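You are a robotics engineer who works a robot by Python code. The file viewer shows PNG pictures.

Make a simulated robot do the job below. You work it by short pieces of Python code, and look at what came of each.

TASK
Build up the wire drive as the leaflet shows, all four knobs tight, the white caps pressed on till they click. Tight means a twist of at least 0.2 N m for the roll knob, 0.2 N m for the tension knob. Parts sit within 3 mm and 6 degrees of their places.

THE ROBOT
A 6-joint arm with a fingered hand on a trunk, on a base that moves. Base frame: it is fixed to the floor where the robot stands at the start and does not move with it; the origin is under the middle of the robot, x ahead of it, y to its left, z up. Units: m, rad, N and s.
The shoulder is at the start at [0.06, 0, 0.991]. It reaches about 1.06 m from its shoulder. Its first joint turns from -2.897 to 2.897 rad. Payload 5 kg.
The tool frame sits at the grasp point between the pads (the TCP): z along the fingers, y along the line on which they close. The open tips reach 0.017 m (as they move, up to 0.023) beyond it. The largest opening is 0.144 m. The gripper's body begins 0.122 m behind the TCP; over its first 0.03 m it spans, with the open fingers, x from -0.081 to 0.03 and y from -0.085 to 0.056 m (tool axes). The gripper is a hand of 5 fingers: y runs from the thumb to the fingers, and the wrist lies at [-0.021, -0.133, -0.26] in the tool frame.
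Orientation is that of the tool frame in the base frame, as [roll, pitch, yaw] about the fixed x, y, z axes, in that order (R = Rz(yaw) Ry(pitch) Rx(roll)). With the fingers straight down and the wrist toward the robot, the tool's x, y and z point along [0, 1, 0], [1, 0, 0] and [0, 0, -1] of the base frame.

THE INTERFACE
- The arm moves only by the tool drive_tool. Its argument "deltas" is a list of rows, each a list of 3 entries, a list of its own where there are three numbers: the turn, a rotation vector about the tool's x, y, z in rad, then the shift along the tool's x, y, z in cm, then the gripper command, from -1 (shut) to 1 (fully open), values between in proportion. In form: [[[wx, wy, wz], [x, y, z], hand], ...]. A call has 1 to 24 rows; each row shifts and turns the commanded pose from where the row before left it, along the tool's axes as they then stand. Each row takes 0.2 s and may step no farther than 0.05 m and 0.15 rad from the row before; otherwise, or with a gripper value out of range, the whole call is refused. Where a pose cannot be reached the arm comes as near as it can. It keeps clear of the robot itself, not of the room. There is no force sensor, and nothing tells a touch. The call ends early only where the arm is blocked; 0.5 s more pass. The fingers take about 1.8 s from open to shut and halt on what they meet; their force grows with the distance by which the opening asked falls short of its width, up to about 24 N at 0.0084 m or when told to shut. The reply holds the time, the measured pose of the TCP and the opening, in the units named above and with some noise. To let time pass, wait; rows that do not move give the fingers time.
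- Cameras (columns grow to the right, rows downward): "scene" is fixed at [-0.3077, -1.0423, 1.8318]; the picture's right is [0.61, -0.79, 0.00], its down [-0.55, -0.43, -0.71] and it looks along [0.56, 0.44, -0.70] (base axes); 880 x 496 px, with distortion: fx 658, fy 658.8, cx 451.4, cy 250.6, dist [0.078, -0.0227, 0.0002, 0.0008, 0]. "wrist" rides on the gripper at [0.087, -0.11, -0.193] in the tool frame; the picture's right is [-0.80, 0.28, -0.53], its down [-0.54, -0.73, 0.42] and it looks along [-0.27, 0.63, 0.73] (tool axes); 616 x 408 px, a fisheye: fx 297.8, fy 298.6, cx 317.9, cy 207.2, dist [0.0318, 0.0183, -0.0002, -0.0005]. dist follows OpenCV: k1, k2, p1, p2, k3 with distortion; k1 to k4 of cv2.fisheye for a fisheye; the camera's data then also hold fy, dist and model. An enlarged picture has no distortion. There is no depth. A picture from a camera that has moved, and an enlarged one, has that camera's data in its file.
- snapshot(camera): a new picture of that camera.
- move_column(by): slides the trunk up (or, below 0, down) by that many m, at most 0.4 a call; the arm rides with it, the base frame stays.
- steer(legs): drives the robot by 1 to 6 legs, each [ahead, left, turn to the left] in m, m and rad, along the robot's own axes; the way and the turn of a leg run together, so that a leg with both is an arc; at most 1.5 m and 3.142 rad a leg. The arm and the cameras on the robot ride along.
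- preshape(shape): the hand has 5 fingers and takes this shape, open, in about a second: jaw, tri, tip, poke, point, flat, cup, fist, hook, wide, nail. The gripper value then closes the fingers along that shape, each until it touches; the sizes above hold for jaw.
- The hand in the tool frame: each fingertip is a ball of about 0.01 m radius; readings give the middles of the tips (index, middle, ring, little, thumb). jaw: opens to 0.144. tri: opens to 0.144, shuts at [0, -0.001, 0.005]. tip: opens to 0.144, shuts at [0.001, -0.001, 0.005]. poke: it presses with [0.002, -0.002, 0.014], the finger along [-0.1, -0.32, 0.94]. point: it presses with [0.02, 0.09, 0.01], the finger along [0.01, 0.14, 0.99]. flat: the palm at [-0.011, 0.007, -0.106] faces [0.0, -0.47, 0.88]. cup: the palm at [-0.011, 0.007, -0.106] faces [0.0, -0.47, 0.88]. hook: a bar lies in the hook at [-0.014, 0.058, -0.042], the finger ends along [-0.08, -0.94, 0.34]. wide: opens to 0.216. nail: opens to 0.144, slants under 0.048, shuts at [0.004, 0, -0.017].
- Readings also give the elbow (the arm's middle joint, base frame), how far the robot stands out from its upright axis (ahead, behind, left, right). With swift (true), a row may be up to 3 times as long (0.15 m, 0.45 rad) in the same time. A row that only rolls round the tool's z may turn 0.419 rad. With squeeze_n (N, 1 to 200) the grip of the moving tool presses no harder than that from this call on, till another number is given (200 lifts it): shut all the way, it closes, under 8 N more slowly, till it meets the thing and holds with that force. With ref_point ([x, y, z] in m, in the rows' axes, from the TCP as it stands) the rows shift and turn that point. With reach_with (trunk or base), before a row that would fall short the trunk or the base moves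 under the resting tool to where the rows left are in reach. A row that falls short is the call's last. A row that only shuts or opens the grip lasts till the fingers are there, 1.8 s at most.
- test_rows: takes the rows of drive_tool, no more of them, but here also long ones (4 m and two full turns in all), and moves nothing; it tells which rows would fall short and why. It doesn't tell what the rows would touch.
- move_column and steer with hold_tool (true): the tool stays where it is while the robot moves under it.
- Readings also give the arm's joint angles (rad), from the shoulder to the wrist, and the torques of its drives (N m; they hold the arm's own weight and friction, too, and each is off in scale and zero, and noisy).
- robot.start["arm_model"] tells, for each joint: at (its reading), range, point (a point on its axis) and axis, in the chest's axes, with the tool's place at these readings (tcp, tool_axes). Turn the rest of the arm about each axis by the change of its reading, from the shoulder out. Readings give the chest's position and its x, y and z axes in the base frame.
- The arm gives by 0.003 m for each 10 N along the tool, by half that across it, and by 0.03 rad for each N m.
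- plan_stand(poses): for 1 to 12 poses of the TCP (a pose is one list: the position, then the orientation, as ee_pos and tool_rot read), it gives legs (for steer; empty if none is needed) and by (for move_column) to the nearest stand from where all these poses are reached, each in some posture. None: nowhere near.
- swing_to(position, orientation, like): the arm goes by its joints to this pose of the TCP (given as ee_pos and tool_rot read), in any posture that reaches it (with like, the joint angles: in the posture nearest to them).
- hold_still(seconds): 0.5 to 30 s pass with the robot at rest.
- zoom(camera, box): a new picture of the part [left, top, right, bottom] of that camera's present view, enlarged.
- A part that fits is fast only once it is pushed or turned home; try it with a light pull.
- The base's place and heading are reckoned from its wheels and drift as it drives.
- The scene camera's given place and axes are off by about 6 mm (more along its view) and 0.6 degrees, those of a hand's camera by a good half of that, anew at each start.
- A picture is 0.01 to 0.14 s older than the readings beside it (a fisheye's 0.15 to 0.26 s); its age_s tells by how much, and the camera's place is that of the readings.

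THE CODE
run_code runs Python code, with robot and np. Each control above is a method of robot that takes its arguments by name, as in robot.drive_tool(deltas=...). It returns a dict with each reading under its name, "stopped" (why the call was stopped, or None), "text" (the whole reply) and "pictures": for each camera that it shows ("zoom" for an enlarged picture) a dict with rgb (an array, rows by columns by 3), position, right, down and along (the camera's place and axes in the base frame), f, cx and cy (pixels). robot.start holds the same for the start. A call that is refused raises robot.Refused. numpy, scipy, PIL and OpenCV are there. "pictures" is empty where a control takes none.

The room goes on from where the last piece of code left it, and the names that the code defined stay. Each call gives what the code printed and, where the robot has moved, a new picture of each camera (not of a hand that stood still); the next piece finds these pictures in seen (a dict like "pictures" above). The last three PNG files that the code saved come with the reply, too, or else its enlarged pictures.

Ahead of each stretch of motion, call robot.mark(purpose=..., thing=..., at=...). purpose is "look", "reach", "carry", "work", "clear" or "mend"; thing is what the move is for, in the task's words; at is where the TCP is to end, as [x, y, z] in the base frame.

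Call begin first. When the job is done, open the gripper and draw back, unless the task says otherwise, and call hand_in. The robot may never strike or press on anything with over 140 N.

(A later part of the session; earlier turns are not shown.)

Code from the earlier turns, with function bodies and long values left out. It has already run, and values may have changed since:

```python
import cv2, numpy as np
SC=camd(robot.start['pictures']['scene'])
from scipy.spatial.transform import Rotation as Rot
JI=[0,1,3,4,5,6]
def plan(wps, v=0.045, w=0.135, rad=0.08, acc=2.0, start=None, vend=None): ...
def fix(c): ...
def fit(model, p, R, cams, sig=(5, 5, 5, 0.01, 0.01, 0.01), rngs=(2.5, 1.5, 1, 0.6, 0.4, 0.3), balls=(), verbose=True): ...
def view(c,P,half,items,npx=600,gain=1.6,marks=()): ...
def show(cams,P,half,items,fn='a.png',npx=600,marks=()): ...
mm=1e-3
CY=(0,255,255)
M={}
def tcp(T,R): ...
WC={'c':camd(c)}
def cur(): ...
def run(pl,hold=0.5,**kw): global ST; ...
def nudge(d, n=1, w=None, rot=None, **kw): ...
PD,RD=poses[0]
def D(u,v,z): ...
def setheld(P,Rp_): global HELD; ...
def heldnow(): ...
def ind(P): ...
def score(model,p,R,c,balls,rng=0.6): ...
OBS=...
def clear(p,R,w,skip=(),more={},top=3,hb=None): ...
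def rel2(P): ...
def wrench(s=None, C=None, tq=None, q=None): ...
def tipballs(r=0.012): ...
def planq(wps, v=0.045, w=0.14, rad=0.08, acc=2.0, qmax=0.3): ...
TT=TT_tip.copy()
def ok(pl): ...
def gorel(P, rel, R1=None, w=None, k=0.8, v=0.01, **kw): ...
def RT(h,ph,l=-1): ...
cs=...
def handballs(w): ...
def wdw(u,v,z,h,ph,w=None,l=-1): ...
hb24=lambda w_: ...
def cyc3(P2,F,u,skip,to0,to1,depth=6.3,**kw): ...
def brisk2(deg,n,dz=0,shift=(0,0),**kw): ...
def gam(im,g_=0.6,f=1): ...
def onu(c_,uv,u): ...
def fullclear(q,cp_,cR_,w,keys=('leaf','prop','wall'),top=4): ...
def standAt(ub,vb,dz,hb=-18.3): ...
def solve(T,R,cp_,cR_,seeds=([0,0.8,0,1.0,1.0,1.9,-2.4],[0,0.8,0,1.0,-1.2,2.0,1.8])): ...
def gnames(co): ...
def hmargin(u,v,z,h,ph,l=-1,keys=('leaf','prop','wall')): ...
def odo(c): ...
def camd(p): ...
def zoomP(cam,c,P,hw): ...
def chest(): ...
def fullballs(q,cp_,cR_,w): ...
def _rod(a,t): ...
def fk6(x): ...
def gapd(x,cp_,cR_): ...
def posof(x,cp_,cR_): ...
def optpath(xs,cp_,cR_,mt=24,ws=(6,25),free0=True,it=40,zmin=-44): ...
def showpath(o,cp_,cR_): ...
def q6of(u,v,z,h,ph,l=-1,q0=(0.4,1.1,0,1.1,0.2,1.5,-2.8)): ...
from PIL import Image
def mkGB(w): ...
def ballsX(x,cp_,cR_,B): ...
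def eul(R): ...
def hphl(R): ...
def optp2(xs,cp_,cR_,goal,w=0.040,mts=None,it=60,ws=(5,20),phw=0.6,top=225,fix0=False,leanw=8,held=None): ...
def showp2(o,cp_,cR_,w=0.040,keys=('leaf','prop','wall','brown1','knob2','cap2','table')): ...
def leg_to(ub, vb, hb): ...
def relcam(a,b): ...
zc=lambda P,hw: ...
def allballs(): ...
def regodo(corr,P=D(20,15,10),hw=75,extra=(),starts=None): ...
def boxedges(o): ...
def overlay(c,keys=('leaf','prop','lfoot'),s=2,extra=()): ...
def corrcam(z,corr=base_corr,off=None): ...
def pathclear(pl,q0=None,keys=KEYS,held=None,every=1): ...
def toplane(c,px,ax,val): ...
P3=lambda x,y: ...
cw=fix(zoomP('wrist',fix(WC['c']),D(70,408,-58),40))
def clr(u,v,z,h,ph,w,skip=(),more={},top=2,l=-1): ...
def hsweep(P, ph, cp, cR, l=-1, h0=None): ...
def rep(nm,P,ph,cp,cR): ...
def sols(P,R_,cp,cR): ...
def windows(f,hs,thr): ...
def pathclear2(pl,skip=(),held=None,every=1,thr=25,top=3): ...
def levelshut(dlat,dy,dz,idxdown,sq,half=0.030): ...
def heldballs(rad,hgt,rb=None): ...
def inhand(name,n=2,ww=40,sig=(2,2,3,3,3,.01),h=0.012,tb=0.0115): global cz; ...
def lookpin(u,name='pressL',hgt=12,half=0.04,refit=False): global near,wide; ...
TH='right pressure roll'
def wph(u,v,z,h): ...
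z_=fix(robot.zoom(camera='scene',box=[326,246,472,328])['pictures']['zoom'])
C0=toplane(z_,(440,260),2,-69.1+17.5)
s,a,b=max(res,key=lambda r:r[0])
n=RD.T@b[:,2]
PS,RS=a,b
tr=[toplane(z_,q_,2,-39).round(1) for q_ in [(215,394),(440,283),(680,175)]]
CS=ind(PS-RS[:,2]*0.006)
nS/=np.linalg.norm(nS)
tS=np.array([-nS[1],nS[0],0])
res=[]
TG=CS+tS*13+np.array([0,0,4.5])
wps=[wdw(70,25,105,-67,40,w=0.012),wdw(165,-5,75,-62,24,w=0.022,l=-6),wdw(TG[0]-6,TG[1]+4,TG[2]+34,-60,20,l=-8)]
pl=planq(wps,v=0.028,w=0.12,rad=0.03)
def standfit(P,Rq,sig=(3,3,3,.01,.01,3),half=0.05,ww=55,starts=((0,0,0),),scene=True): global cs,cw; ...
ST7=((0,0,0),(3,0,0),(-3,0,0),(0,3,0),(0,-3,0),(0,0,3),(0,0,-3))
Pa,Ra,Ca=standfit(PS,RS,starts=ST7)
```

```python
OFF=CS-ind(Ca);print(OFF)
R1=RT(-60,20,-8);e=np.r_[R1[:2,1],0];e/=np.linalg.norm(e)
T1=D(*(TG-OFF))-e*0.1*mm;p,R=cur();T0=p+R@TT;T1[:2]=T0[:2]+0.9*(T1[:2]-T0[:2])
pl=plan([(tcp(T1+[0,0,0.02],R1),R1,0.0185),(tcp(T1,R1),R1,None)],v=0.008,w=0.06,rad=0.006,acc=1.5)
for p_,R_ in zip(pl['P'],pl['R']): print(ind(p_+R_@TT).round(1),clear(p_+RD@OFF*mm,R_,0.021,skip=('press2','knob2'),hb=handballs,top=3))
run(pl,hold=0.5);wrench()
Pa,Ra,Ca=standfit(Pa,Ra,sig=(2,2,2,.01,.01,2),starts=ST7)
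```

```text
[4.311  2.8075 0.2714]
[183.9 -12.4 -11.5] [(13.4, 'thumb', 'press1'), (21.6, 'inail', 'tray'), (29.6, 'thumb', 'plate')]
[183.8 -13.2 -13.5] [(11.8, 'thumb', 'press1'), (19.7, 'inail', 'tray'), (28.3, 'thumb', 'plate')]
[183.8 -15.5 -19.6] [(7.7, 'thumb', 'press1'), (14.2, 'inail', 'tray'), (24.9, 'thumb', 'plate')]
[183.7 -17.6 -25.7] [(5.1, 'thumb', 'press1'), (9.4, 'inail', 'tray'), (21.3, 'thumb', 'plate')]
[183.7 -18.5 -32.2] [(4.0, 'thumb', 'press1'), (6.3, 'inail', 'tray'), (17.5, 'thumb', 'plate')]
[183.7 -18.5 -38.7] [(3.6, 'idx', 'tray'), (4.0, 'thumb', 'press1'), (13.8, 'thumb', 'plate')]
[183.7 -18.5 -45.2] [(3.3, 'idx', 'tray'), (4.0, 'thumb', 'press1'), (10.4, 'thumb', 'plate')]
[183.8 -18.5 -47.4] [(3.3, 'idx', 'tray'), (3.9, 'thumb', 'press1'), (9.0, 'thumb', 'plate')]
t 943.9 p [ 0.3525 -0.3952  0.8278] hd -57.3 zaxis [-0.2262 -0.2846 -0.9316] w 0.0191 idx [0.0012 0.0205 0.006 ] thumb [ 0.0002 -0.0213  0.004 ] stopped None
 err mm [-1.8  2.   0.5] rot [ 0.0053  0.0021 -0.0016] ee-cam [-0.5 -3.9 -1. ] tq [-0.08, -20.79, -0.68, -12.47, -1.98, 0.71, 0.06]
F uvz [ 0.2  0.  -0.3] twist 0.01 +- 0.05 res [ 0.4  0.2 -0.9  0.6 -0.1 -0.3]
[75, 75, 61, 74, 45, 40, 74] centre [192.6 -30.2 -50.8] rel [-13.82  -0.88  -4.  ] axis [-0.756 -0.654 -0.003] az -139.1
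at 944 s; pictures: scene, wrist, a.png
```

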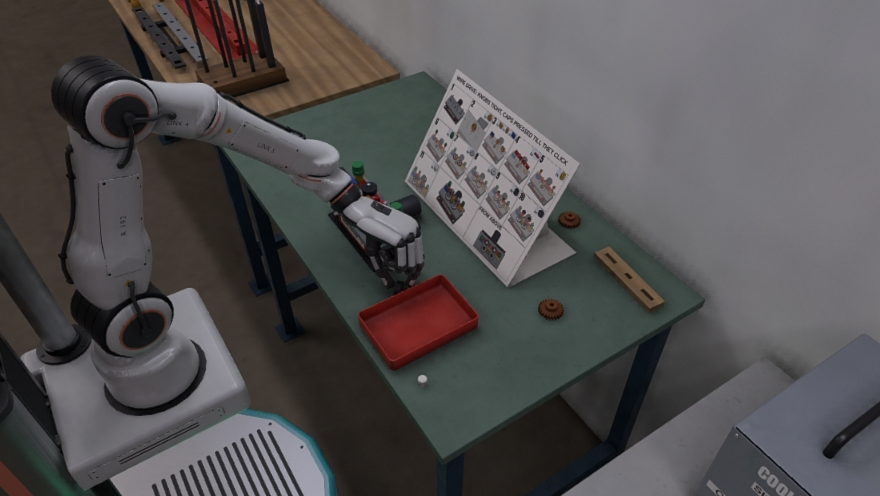

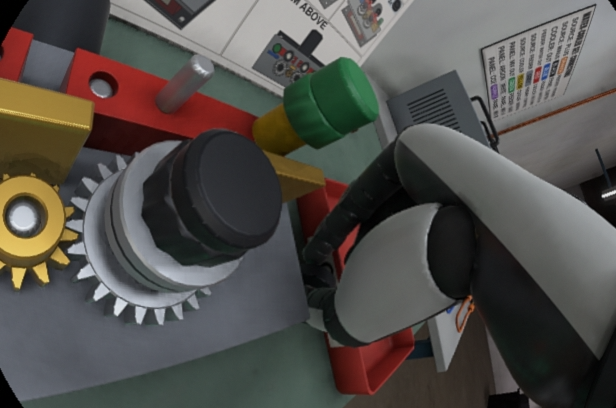

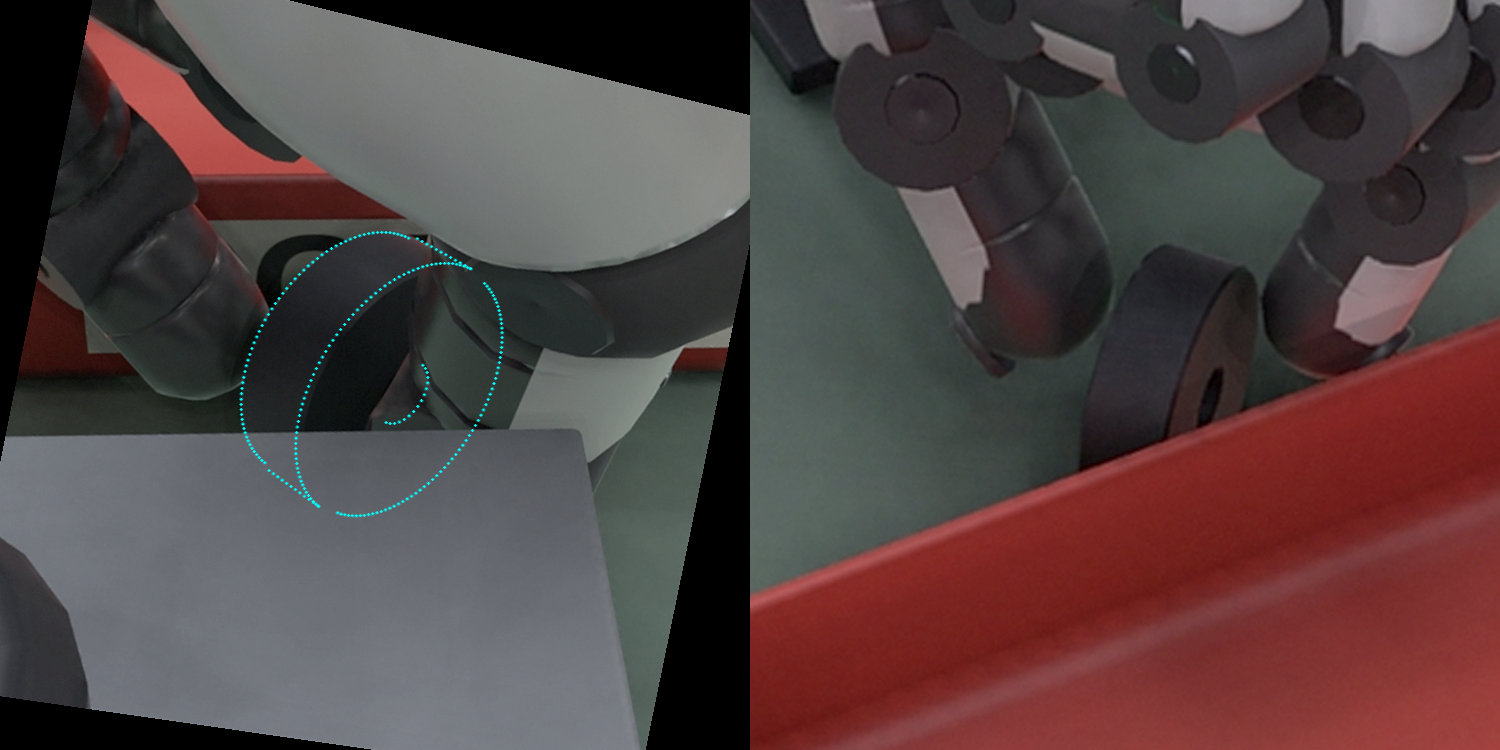

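```python
levelshut(-1.3,0,0,0,8);wrench()
Pa,Ra,Ca=standfit(Pa,Ra,sig=(2,2,2,6,6,6),starts=ST7)
z_=fix(robot.zoom(camera='scene',box=[326,246,472,328])['pictures']['zoom'])
a,b=fit(M['pressS'],PS,RS,[z_],sig=(3,3,2,8,8,8),rngs=(3,2,1.2,0.7,0.4),balls=[(c+RD@OFF*mm,r) for c,r in tipballs()]);n=RD.T@b[:,2];print('scene centre',ind(a-b[:,2]*0.006).round(1),n.round(3),np.degrees(np.arctan2(n[1],n[0])))
show([z_],a-b[:,2]*0.006,0.04,[(M['pressS'],a,b,CY)],npx=800,fn='b.png')
```

```text
t 945.6 p [ 0.3527 -0.3959  0.8269] hd -57.3 zaxis [-0.2261 -0.2862 -0.9311] w 0.0061 idx [0.0015 0.0136 0.0063] thumb [ 0.0002 -0.0151  0.0042] stopped None
 err mm [ 1.3 -0.1 -0.8] rot [-0.0014  0.0003  0.0011] ee-cam [-2.2 -4.9 -0.2] tq [0.22, -20.68, -0.66, -12.23, -2.06, 0.69, 0.09]
F uvz [-0.5 -0.7  0.6] twist 0.02 +- 0.05 res [ 0.3 -0.1 -0.4  0.3 -0.1 -0.2]
[40, 27, 37, 39, 34, 30, 37] centre [192.3 -30.4 -50.1] rel [-13.37  -1.9   -2.41] axis [-0.716 -0.693 -0.089] az -135.9
fit [ 0.3456 -0.4125  0.8184] d mm [1.18 0.4  0.26] deg [-1.25 -0.54  7.43] inl [0.47]
scene centre [196.6 -25.6 -51.5] [0.654 0.756 0.027] 49.15934514726452
at 946 s; pictures: scene, wrist, a.png, b.png
```

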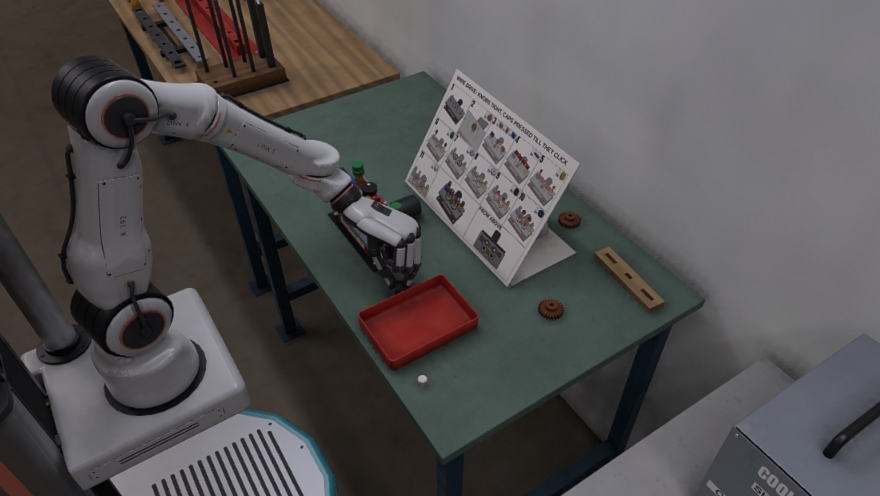

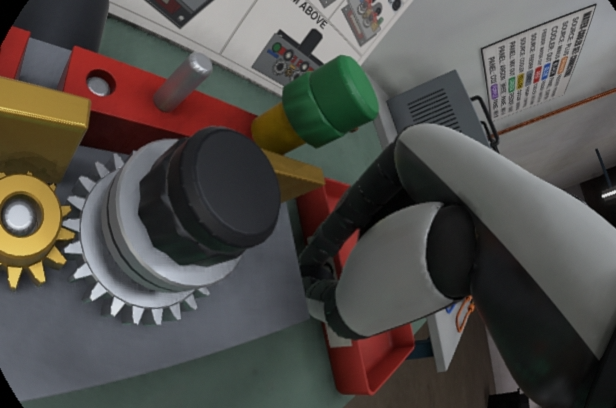

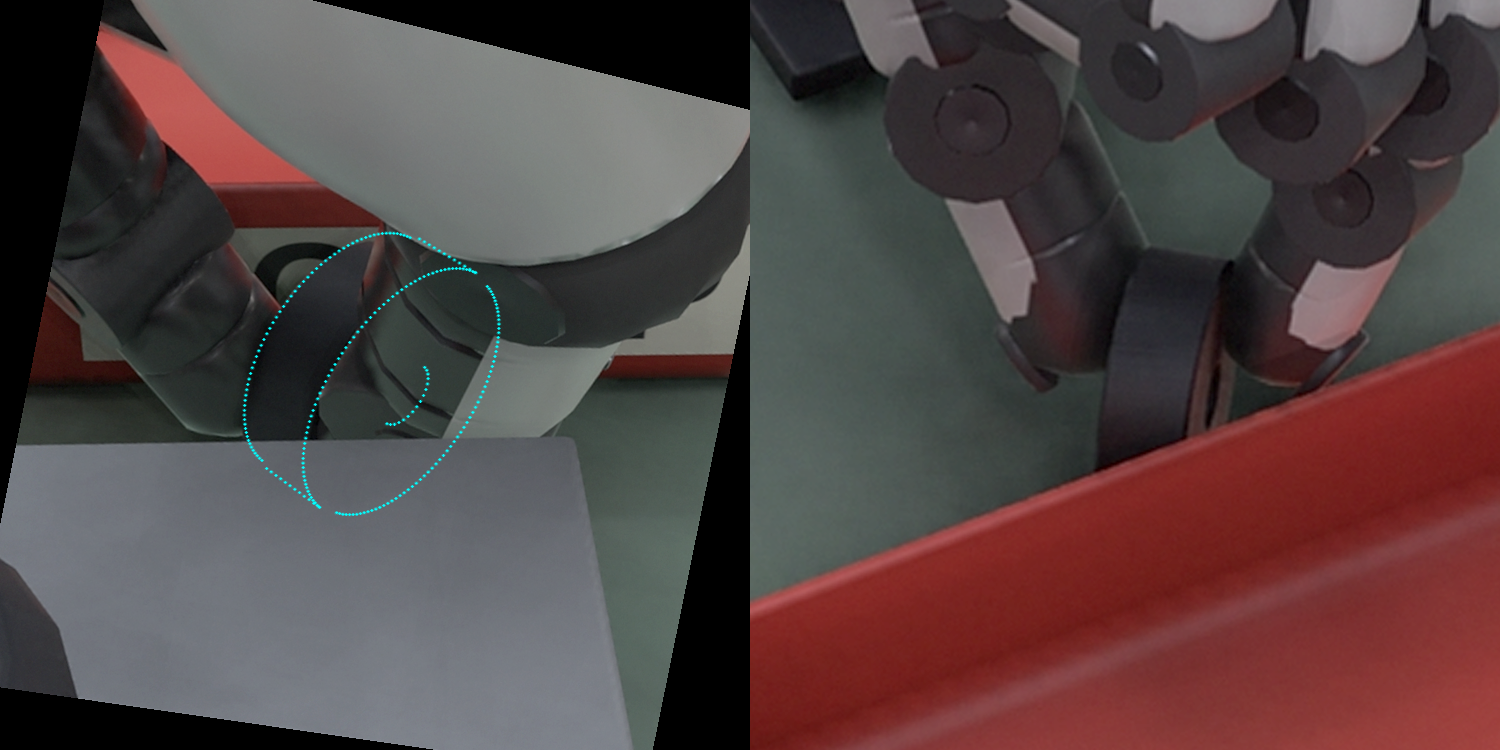

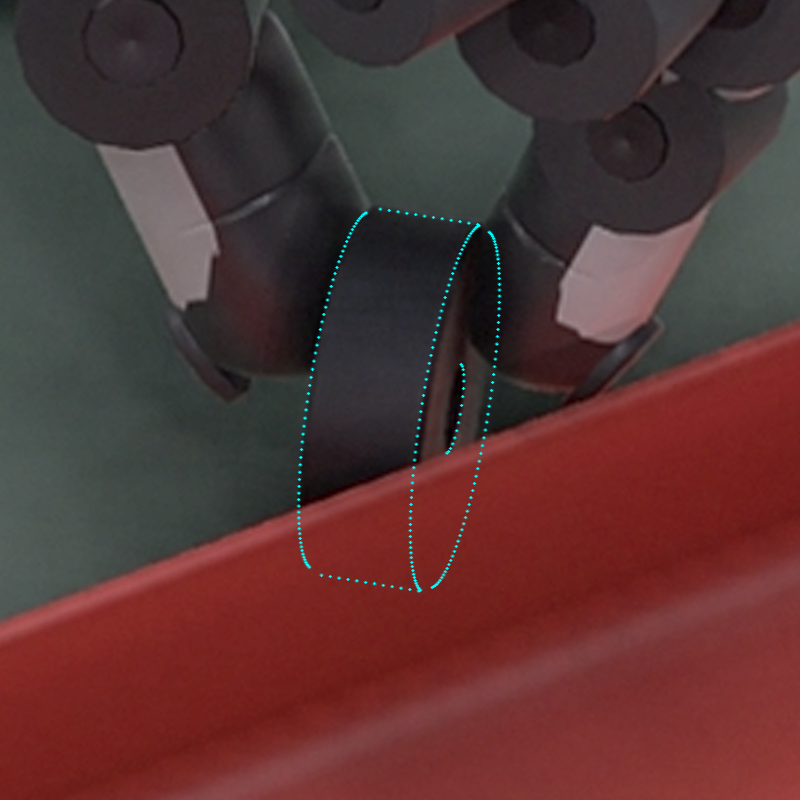

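```python
p,R=cur();PS2,RS2=a,b;CS2=ind(a-b[:,2]*0.006)
setheld(a-RD@OFF*mm,b)
mv=lambda d:(p+RD@np.array(d,float)*mm,R,None)
wps=[mv((-3,-2,4)),mv((-10,-28,6)),mv((-34,-52,5)),mv((-36,-53,1.5))]
pl=plan(wps,v=0.011,w=0.06,rad=0.01,acc=1.5)
for p_,R_ in zip(pl['P'],pl['R']): print(ind(p_+R_@TT).round(1),clear(p_+RD@OFF*mm,R_,0.012,skip=('press1','press2','knob2'),hb=handballs,top=3))
C2=CS2+np.array([-36,-53,0]);print(C2)
h2=49.2-108.3-90
for ph in (-30,-35,-40): print(ph,[q[JI].round(2).tolist() for q in sols(D(*C2),RT(h2,ph),*chest())],clr(*C2,h2,ph,0.048,skip=('press1','press2'),top=3))
```

```text
[183.1 -20.5 -47.7] [(6.7, 'idx', 'tray'), (9.7, 'tnail', 'table'), (9.8, 'thumb', 'plate')]
[181.2 -21.9 -45.2] [(8.6, 'idx', 'tray'), (10.0, 'thumb', 'plate'), (12.1, 'tnail', 'table')]
[177.7 -31.2 -43. ] [(11.8, 'thumb', 'plate'), (12.1, 'idx', 'tray'), (14.3, 'tnail', 'table')]
[175.  -41.1 -42.2] [(14.9, 'idx', 'tray'), (15.1, 'tnail', 'table'), (16.7, 'thumb', 'plate')]
[170.4 -50.3 -41.9] [(15.4, 'tnail', 'table'), (19.5, 'idx', 'tray'), (22.1, 'thumb', 'plate')]
[163.6 -58.  -42.1] [(15.3, 'tnail', 'table'), (26.3, 'idx', 'tray'), (26.9, 'thumb', 'plate')]
[156.3 -65.2 -42.4] [(15.0, 'tnail', 'table'), (32.7, 'thumb', 'plate'), (33.6, 'idx', 'tray')]
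[148.9 -72.3 -43.6] [(13.7, 'tnail', 'table'), (28.9, 'idx', 'plate'), (39.5, 'idx', 'gR')]
[147.1 -73.5 -46.2] [(11.2, 'tnail', 'table'), (26.2, 'idx', 'plate'), (37.7, 'idx', 'gR')]
[160.5672 -78.5727 -51.4807]
-30 [[-0.41, 0.28, 2.16, -1.15, 1.54, 2.84]] [(7.5, 'tnail', 'table'), (11.4, 'thumb', 'plate'), (16.4, 'idx', 'tray')]
-35 [[-0.45, 0.29, 2.19, -1.21, 1.54, 2.96]] [(7.8, 'thumb', 'table'), (14.1, 'thumb', 'plate'), (17.2, 'idx', 'tray')]
-40 [] [(7.7, 'thumb', 'table'), (17.0, 'thumb', 'plate'), (17.7, 'idx', 'tray')]
at 946 s; pictures: none, as the robot has not moved
```

```python
def mvr(d,yaw,lev=0):
    P_,R_=heldnow();C=P_-R_[:,2]*0.006;n=R_[:,2];nh=np.r_[n[:2],0];nh/=np.linalg.norm(nh)
    Q=Rot.from_rotvec([0,0,np.radians(yaw)]).as_matrix()@Rot.from_rotvec(np.cross(n,nh)*lev).as_matrix();return (C+RD@np.array(d,float)*mm+Q@(p-C),Q@R,None)
wps=[mvr((-3,-2,4),0),mvr((-10,-30,6),5,0.4),mvr((-34,-57,5),19,1),mvr((-36,-58,1.0),20,1)]
pl=plan(wps,v=0.011,w=0.06,rad=0.01,acc=1.5)
for p_,R_ in zip(pl['P'],pl['R']): print(ind(p_+R_@TT).round(1),clear(p_+RD@OFF*mm,R_,0.021,skip=('press1','press2','knob2'),hb=handballs,top=3))
C2=CS2+np.array([-36,-58,0]);h2=49.2-108.3-90+20;print(C2,h2,ok(pl))
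for ph in (-30,-35,-40): print(ph,[q[JI].round(2).tolist() for q in sols(D(*C2),RT(h2,ph),*chest())],clr(*C2,h2,ph,0.048,skip=('press1','press2'),top=3))
```

```text
[183.1 -20.5 -47.7] [(4.0, 'idx', 'tray'), (8.9, 'thumb', 'plate'), (9.1, 'tnail', 'table')]
[181.2 -21.8 -45.2] [(5.8, 'idx', 'tray'), (9.0, 'thumb', 'plate'), (11.5, 'tnail', 'table')]
[177.8 -30.8 -43.1] [(9.6, 'idx', 'tray'), (12.8, 'thumb', 'plate'), (13.7, 'tnail', 'table')]
[175.3 -40.5 -42.4] [(12.6, 'idx', 'tray'), (14.5, 'tnail', 'table'), (19.8, 'thumb', 'plate')]
[171.9 -49.9 -41.9] [(15.0, 'tnail', 'table'), (16.5, 'idx', 'tray'), (27.7, 'thumb', 'plate')]
[167.5 -56.8 -41.9] [(15.2, 'tnail', 'table'), (21.7, 'idx', 'tray'), (34.8, 'thumb', 'plate')]
[161.9 -63.5 -42.1] [(15.0, 'tnail', 'table'), (28.3, 'idx', 'tray'), (35.5, 'idx', 'plate')]
[156.3 -70.1 -42.3] [(14.9, 'tnail', 'table'), (28.1, 'idx', 'plate'), (35.0, 'idx', 'tray')]
[151.1 -76.1 -42.6] [(14.7, 'tnail', 'table'), (21.2, 'idx', 'plate'), (37.8, 'idx', 'gR')]
[146.5 -80.9 -44. ] [(13.3, 'tnail', 'table'), (15.2, 'idx', 'plate'), (39.2, 'idx', 'gR')]
[144.9 -82.  -46.7] [(10.6, 'tnail', 'table'), (12.0, 'idx', 'plate'), (38.8, 'idx', 'gR')]
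rows 10 ikerr 0.0000 maxdq 0.04 sv 0.086 q4 2.22..2.51 q [-0.35 -0.09  0.    2.51 -1.52  0.84  1.39] leaf ('idx', np.float64(0.152))
every row is in reach
[160.5672 -83.5727 -51.4807] -129.1 True
-30 [[-0.44, 0.11, 2.39, -1.28, 1.3, 2.82]] [(6.5, 'idx', 'tray'), (7.5, 'tnail', 'table'), (28.0, 'tnail', 'foot')]
-35 [[-0.48, 0.12, 2.43, -1.36, 1.3, 2.97]] [(6.8, 'idx', 'tray'), (7.8, 'thumb', 'table'), (27.7, 'tnail', 'foot')]
-40 [] [(7.0, 'idx', 'tray'), (7.7, 'thumb', 'table'), (27.5, 'tnail', 'foot')]
at 946 s; pictures: scene, wrist
```

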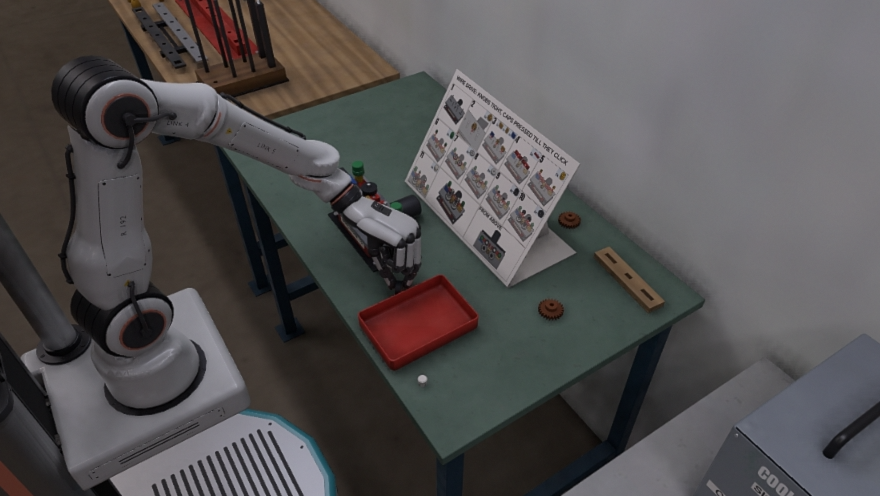

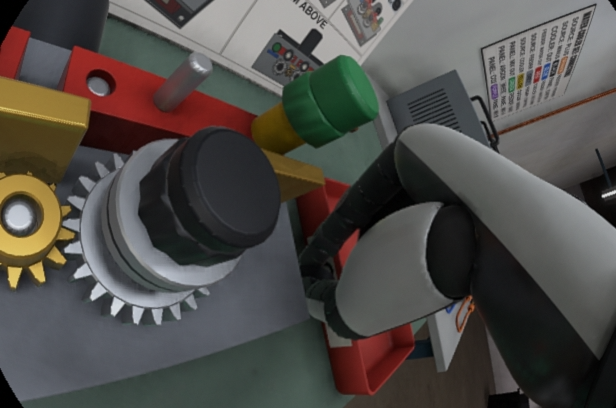

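```python
for ph in (55,58,61):
    for h in (-66,-70,-74): print(ph,h,[q[JI].round(2).tolist() for q in sols(D(36.6,38.17,42),RT(h,ph,1),*chest())],clr(36.6,38.17,42,h,ph,0.041,skip=('press1','press2','apR','rL','rR'),top=3,l=1))
wps=[mvr((-3,-2,4),0),mvr((-10,-27,6),0,0.4),mvr((-34,-50,5),0,1),mvr((-36,-51,1.2),0,1)]
pl=plan(wps,v=0.011,w=0.06,rad=0.01,acc=1.5);assert ok(pl)
run(pl,hold=0.5);wrench()
P_,R_=heldnow();z_=fix(robot.zoom(camera='scene',box=[300,246,446,328])['pictures']['zoom'])
a,b=fit(M['pressS'],P_+RD@OFF*mm,R_,[z_],sig=(3,3,3,5,5,5),rngs=(3,2,1.2,0.7,0.4),balls=[(c+RD@OFF*mm,r) for c,r in tipballs()]);n=RD.T@b[:,2];print('scene centre',ind(a-b[:,2]*0.006).round(1),n.round(3),np.degrees(np.arctan2(n[1],n[0])),'by kinematics',(ind(P_-R_[:,2]*0.006)+OFF).round(1))
Pa,Ra,Ca=standfit(P_,R_,sig=(2,2,2,3,3,3),starts=ST7,scene=False)
show([z_],a-b[:,2]*0.006,0.04,[(M['pressS'],a,b,CY)],npx=800,fn='b.png')
```

```text
55 -66 [[-0.5, 0.84, 1.11, -1.76, 2.38, 0.14]] [(1.9, 'thumb', 'gM'), (5.8, 'tnail', 'roR'), (6.1, 'thumb', 'bkR')]
55 -70 [[-0.48, 0.88, 1.04, -1.82, 2.49, 0.07]] [(1.8, 'thumb', 'gM'), (6.4, 'idx', 'kR'), (7.4, 'thumb', 'roR')]
55 -74 [[-0.47, 0.92, 0.97, -1.9, 2.62, -0.02]] [(1.7, 'thumb', 'gM'), (4.3, 'idx', 'kR'), (8.5, 'inail', 'slR')]
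58 -66 [[-0.5, 0.88, 1.07, -1.84, 2.45, 0.05]] [(1.9, 'thumb', 'gM'), (5.9, 'thumb', 'roR'), (6.2, 'thumb', 'bkR')]
58 -70 [[-0.49, 0.92, 0.99, -1.92, 2.58, -0.04]] [(1.7, 'thumb', 'gM'), (6.1, 'inail', 'kR'), (7.4, 'thumb', 'roR')]
58 -74 [[-0.47, 0.97, 0.91, -2.03, 2.73, -0.17]] [(1.7, 'thumb', 'gM'), (4.2, 'inail', 'kR'), (8.3, 'inail', 'slR')]
61 -66 [[-0.51, 0.92, 1.03, -1.92, 2.53, -0.05]] [(1.8, 'thumb', 'gM'), (6.0, 'thumb', 'roR'), (6.3, 'thumb', 'bkR')]
61 -70 [[-0.49, 0.97, 0.95, -2.02, 2.68, -0.17]] [(1.7, 'thumb', 'gM'), (5.8, 'inail', 'kR'), (7.5, 'thumb', 'roR')]
61 -74 [] [(1.7, 'thumb', 'gM'), (3.8, 'inail', 'kR'), (8.0, 'inail', 'slR')]
rows 8 ikerr 0.0000 maxdq 0.02 sv 0.111 q4 2.22..2.32 q [-0.38  0.08  0.    2.32 -1.38  1.13  1.4 ] leaf ('idx', np.float64(0.152))
every row is in reach
t 948.1 p [ 0.316  -0.3483  0.8288] hd -57.2 zaxis [-0.2348 -0.2718 -0.9333] w 0.0061 idx [0.0015 0.0136 0.0063] thumb [ 0.0002 -0.0151  0.0042] stopped None
 err mm [ 0.4 -2.4  0.5] rot [-0.0044 -0.0023  0.0019] ee-cam [-1.2 -4.4  0.8] tq [0.14, -18.45, -0.48, -11.92, -2.02, 0.79, 0.03]
F uvz [-0.1  0.1 -0.4] twist -0.01 +- 0.05 res [ 0.8 -0.6 -0.8  0.7 -0.4 -0.4]
fit [ 0.3091 -0.3632  0.82  ] d mm [ 0.28  1.55 -0.18] deg [ 3.8  -5.19  0.61] inl [0.59]
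scene centre [161.3 -75.7 -49.9] [ 0.644  0.765 -0.002] 49.88197667491935 by kinematics [162.8 -75.4 -49.8]
[81, 36, 79, 87, 75, 84, 76] centre [155.8 -78.7 -49.5] rel [-10.4   -2.5   -3.52] axis [-0.646 -0.763 -0.016] az -130.2
at 948 s; pictures: scene, wrist, a.png, b.png
```

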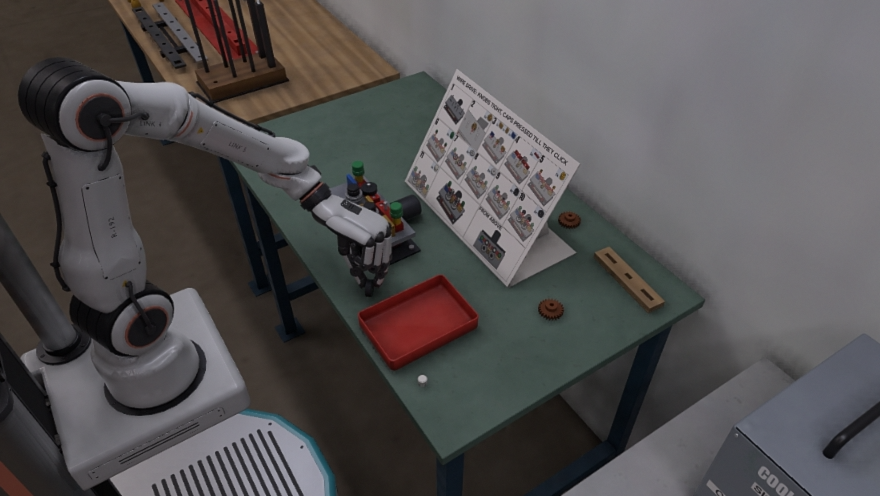

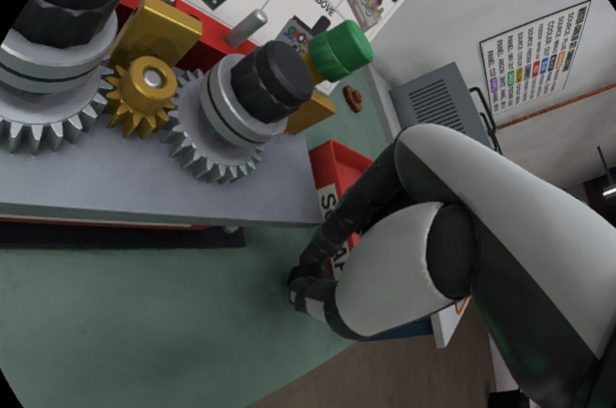

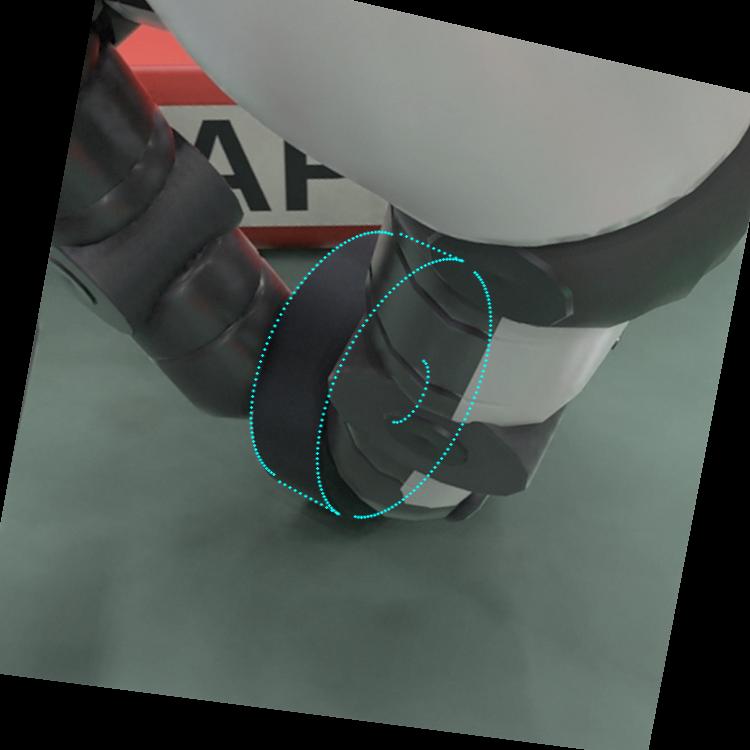

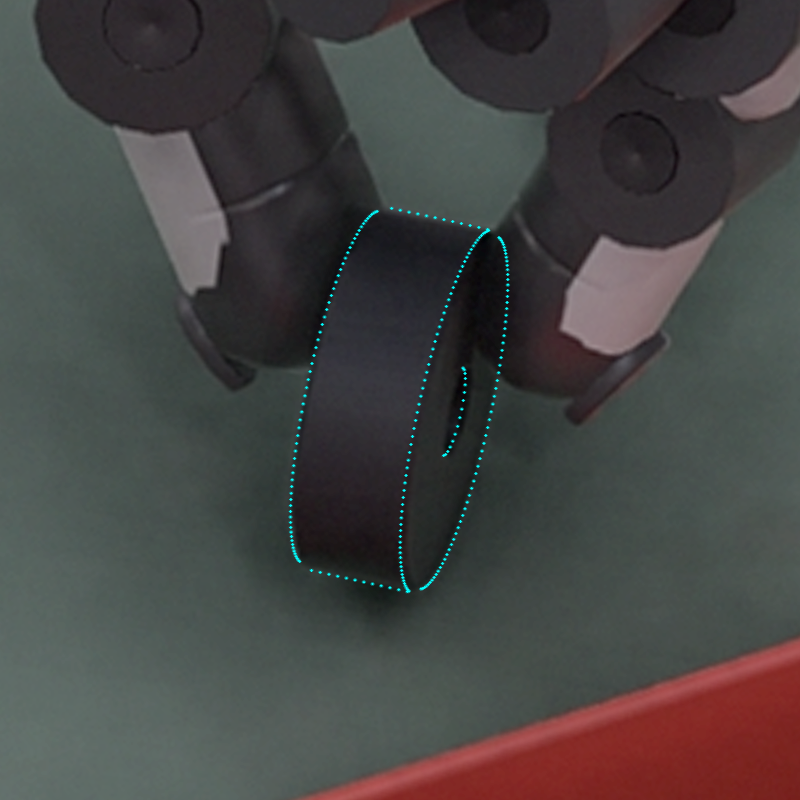

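```python
nudge([0,0,-0.0022],2,hold=0);wrench()
nudge([0,0,0],1,w=0.024,hold=0.5)
def scenestand(P,Rq,bl=(),sig=(3,3,.05,.01,.01,5),half=0.04):
    global z_
    z_=fix(zoomP('scene',fix(SC),P,73));P=P.copy();n=Rq[:,2].copy();n[2]=0;n/=np.linalg.norm(n);Rq=np.c_[np.cross([0,0,1.],n),[0,0,1.],n];P[2]=PS[2];res=[]
    for s_ in (0,-4,4,-9,9):
        a,b=fit(M['pressS'],P+Rq[:,0]*s_*mm,Rq,[z_],sig=sig,rngs=(3,2,1.2,0.7,0.4),balls=bl,verbose=False);res.append((score(M['pressS'],a,b,z_,bl),a,b))
    _,a,b=max(res,key=lambda r:r[0]);n=RD.T@b[:,2];print([round(r[0]) for r in res],'scene centre',ind(a-b[:,2]*0.006).round(1),n.round(3),'%.1f'%np.degrees(np.arctan2(n[1],n[0])))
    show([z_],a-b[:,2]*0.006,half,[(M['pressS'],a,b,CY)],npx=800,fn='b.png');return a,b
PS3,RS3=scenestand(a,b,sig=(3,3,1,.01,.01,5))
```

```text
t 949.0 p [ 0.3168 -0.3475  0.8265] hd -57.2 zaxis [-0.2343 -0.2744 -0.9326] w 0.0062 idx [0.0015 0.0136 0.0063] thumb [ 0.0011 -0.0149  0.0038] stopped None
 err mm [ 0.8  0.8 -0.1] rot [-0.0029 -0.0007 -0.0004] ee-cam [-0.7 -5.1  0.7] tq [-0.41, -17.64, -0.82, -10.75, -1.82, 0.8, 0.11]
F uvz [0.5 0.4 0.9] twist 0.04 +- 0.05 res [-0.9 -0.   1.2 -0.8  0.3  0.5]
t 951.8 p [ 0.3179 -0.3478  0.8253] hd -57.2 zaxis [-0.2336 -0.2736 -0.933 ] w 0.0231 idx [-0.0005  0.0233  0.0065] thumb [ 0.0012 -0.023   0.0042] stopped None
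 err mm [ 1.1 -0.3 -1.2] rot [ 0.0008 -0.0007 -0.    ] ee-cam [-1.4 -3.4  0.7] tq [-0.08, -18.28, -0.46, -11.58, -1.99, 0.78, 0.04]
[165, 165, 165, 100, 160] scene centre [159.5 -74.8 -52.2] [0.672 0.74  0.003] 47.7
at 952 s; pictures: scene, wrist, b.png
```

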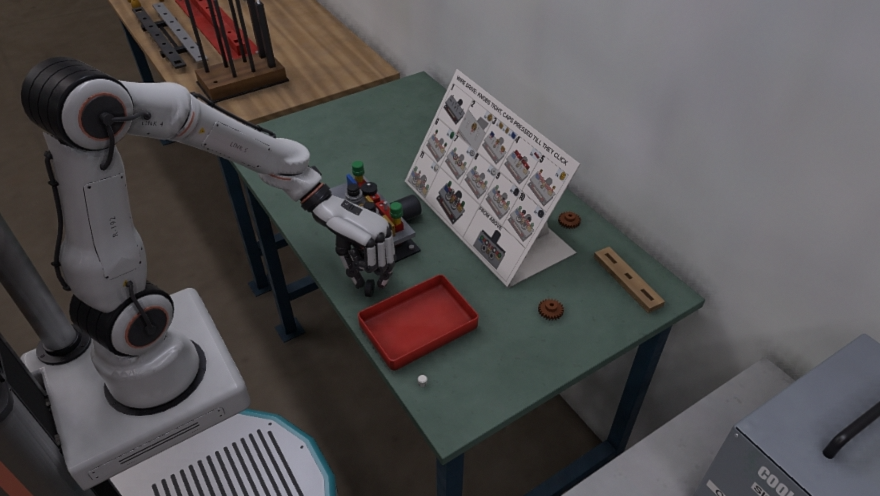

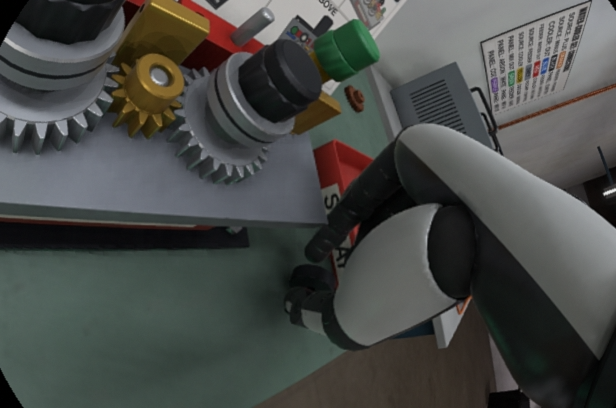

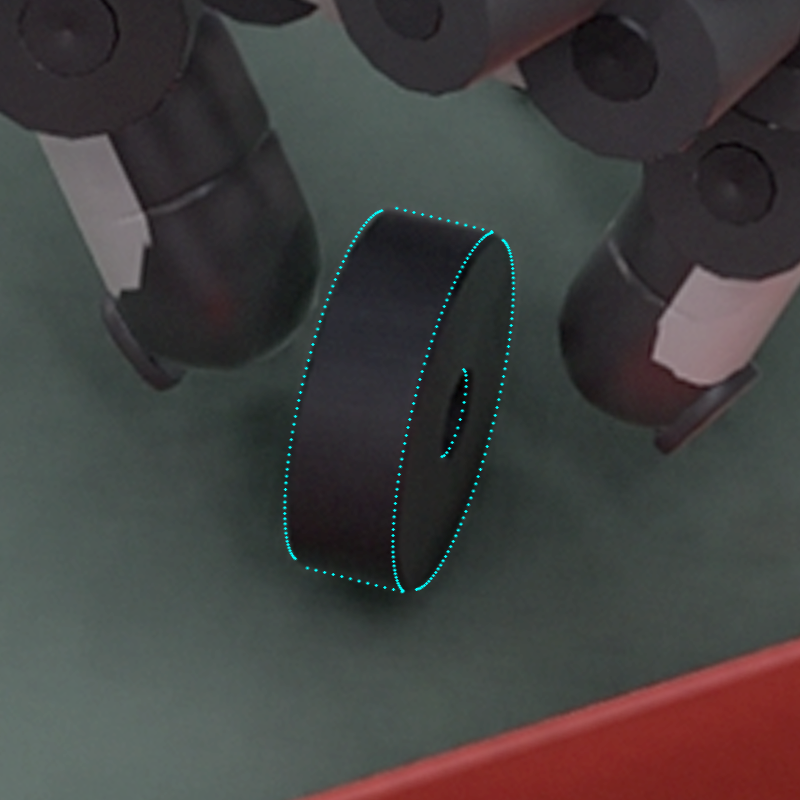

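```python
CS=ind(PS3-RS3[:,2]*0.006);nS=RD.T@RS3[:,2];nS[2]=0;nS/=np.linalg.norm(nS);tS=np.array([-nS[1],nS[0],0]);OBS['press1']=('o',CS,np.array([18.,6.,18.]),np.c_[tS,nS,[0,0,1.]])
h2=47.7-108.3-90;p,R=cur();T0=ind(p+R@TT)
wps=[wdw(T0[0]+1,T0[1]-1,-14,-62,18,w=0.030,l=-7),wdw(CS[0]-2,CS[1]-2,-6,-110,-5,w=0.048,l=-3),wdw(CS[0]-2,CS[1]-2,-14,h2+3,-30),wdw(CS[0]-2,CS[1]-2,-26,h2,-32)]
pl=planq(wps,v=0.016,w=0.13,rad=0.012);q=pathclear2(pl,thr=20);assert ok(pl)
run(pl,hold=0.5)
Pa,Ra,Ca=standfit(PS3,RS3,sig=(3,3,3,.01,.01,3),starts=ST7)
```

```text
0 [148. -69. -45.] [-60.  20.  -7.] [-0.38  0.09  2.32 -1.39  1.13  1.41] dq0.01  press1:4idx table:11tnai
1 [149. -69. -34.] [-61.  19.  -7.] [-0.37  0.06  2.31 -1.38  1.15  1.39] dq0.03  press1:5idx
2 [150. -70. -18.] [-62.  18.  -7.] [-0.37  0.02  2.31 -1.35  1.17  1.35] dq0.04  press1:15idx
3 [151. -71. -14.] [-68.  15.  -8.] [-0.37  0.02  2.29 -1.33  1.22  1.42] dq0.07  press1:19idx
4 [151. -72. -12.] [-75.  12.  -8.] [-0.36  0.03  2.27 -1.31  1.26  1.5 ] dq0.08  
5 [152. -73. -11.] [-82.   8.  -8.] [-0.35  0.03  2.26 -1.28  1.3   1.58] dq0.08  
6 [154. -74. -10.] [-88.   5.  -7.] [-0.35  0.04  2.24 -1.26  1.34  1.66] dq0.08  
7 [155. -75.  -9.] [-95.   2.  -6.] [-0.34  0.04  2.23 -1.22  1.36  1.74] dq0.08  
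8 [155. -75.  -8.] [-101.   -1.   -5.] [-0.33  0.05  2.22 -1.19  1.39  1.82] dq0.08  
9 [156. -76.  -8.] [-108.   -4.   -3.] [-0.31  0.05  2.2  -1.16  1.41  1.9 ] dq0.08  
10 [157. -76.  -8.] [-114.   -8.   -4.] [-0.33  0.06  2.21 -1.16  1.44  2.03] dq0.13  
11 [157. -77.  -9.] [-120.  -12.   -4.] [-0.35  0.08  2.21 -1.17  1.48  2.17] dq0.14  
12 [157. -77. -10.] [-126.  -17.   -4.] [-0.37  0.1   2.2  -1.18  1.51  2.31] dq0.14  plate:17thum press1:18thum
13 [157. -77. -11.] [-133.  -21.   -4.] [-0.39  0.13  2.19 -1.19  1.54  2.44] dq0.13  plate:14thum press1:17thum
14 [158. -77. -13.] [-139.  -25.   -3.] [-0.41  0.16  2.17 -1.19  1.58  2.57] dq0.13  plate:11thum press1:16thum
15 [158. -77. -14.] [-146.  -29.   -1.] [-0.42  0.19  2.16 -1.18  1.61  2.7 ] dq0.13  plate:9thum press1:16thum
16 [158. -77. -22.] [-150.  -31.   -1.] [-0.43  0.23  2.14 -1.18  1.62  2.79] dq0.09  plate:8thum press1:10thum
17 [158. -77. -26.] [-151.  -32.   -1.] [-0.43  0.25  2.14 -1.18  1.62  2.82] dq0.03  plate:7thum press1:8thum
rows 18 ikerr 0.0000 maxdq 0.14 sv 0.119 q4 2.14..2.32 q [-0.43  0.25  0.    2.14 -1.18  1.62  2.82] leaf ('idx', np.float64(0.194))
every row is in reach
t 956.2 p [ 0.3031 -0.3514  0.8482] hd -151.3 zaxis [ 0.2431 -0.4697 -0.8487] w 0.0468 idx [0.0015 0.0353 0.0061] thumb [-0.0002 -0.0352  0.0043] stopped None
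 err mm [-0.6  0.6  0.6] rot [ 0.0016  0.0001 -0.0036] ee-cam [-0.3 -2.6  0.1] tq [0.26, -20.19, -0.27, -9.29, -1.71, 1.07, -0.16]
[146, 46, 146, 145, 39, 80, 147] centre [157.6 -76.1 -54.1] rel [  1.37  -0.74 -28.62] axis [-0.68  -0.734 -0.003] az -132.8
at 956 s; pictures: scene, wrist, a.png
```

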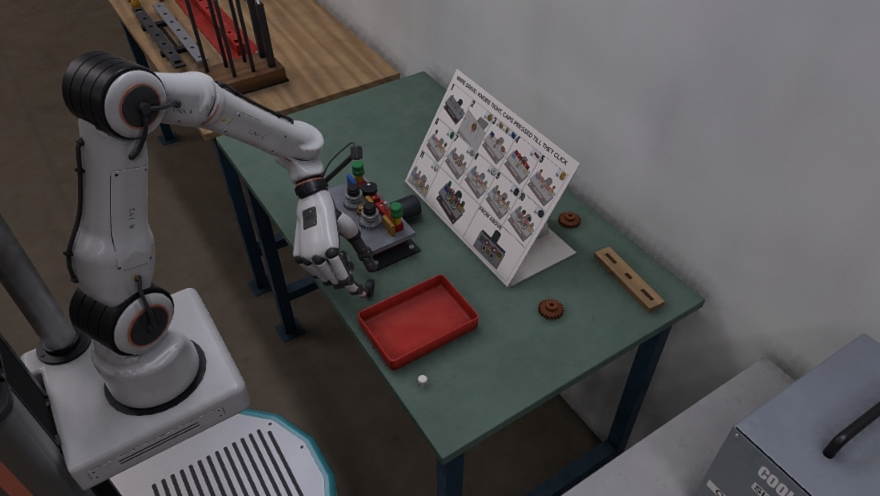

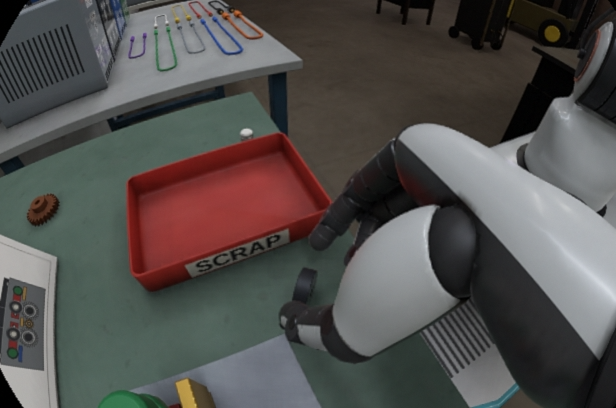

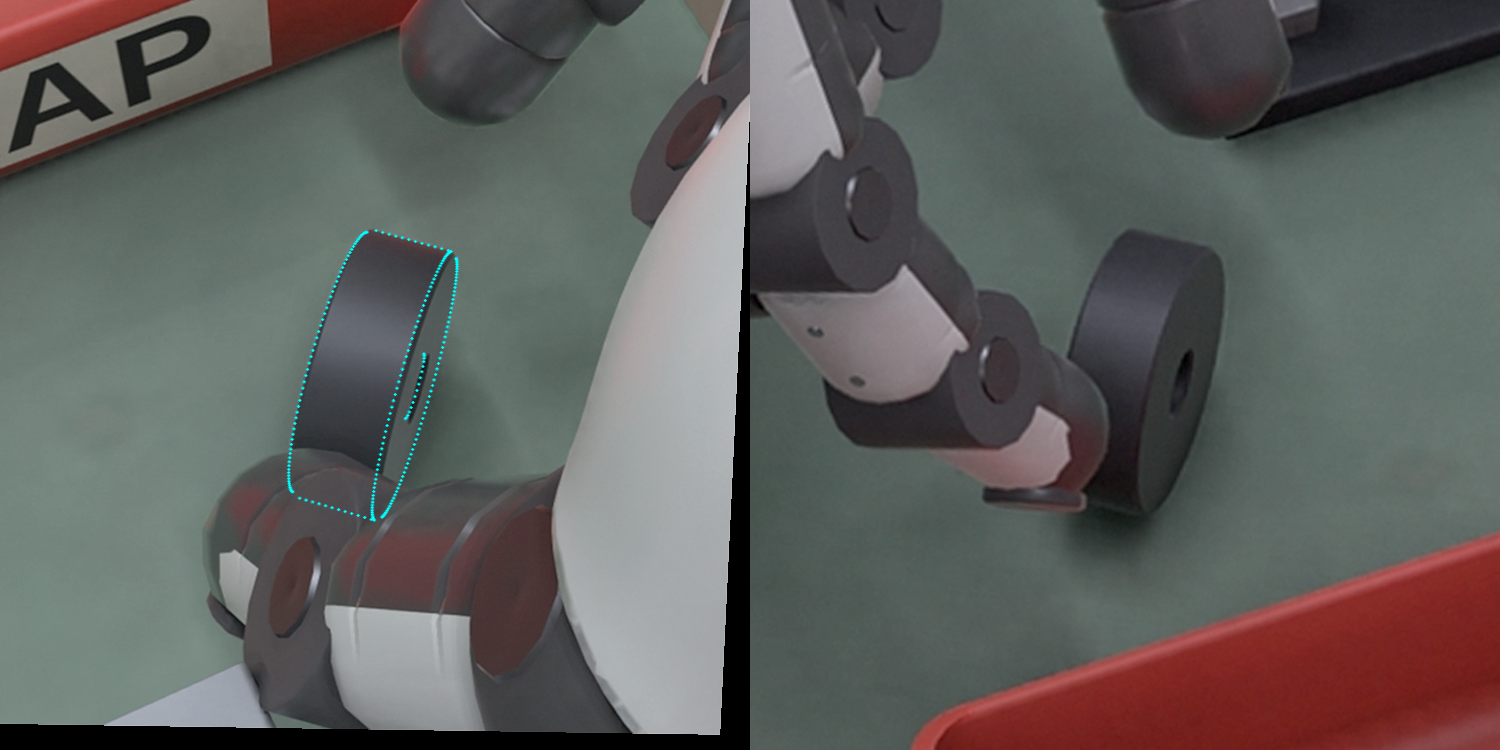

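```python
d_=Ca-cw['position'];d_/=np.linalg.norm(d_);Cb=Ca+d_*((D(*CS)[2]+0.0003-Ca[2])/d_[2]);print(ind(Cb),rel2(Cb))
R1=RT(-151,-32)
gorel(Cb,(0.5,-1.5,0.0),R1,k=0.9,v=0.009);wrench()
Pa,Ra,Ca=standfit(Pa+(Cb-Ca),Ra,sig=(2,2,1.5,.01,.01,2),starts=ST7)
```

```text
[156.672  -75.6241 -51.915 ] [  1.06  -1.71 -26.48]
t 957.8 p [ 0.3009 -0.3509  0.8234] hd -151.4 zaxis [ 0.2412 -0.4708 -0.8486] w 0.0468 idx [0.0015 0.0353 0.0061] thumb [-0.0002 -0.0352  0.0043] stopped None
 err mm [-2.6  0.8  1.7] rot [0.0008 0.0014 0.0016] ee-cam [ 0.2 -3.5 -0.3] tq [0.0, -20.92, -0.61, -9.16, -1.62, 1.26, -0.13]
F uvz [0.1 0.1 0.3] twist 0.00 +- 0.06 res [ 0.5 -0.4 -0.6  0.3  0.  -0.3]
[182, 99, 183, 181, 57, 176, 182] centre [156.7 -77.1 -51.8] rel [ 1.47 -2.35 -1.58] axis [-0.679 -0.734 -0.003] az -132.7
at 958 s; pictures: scene, wrist, a.png
```

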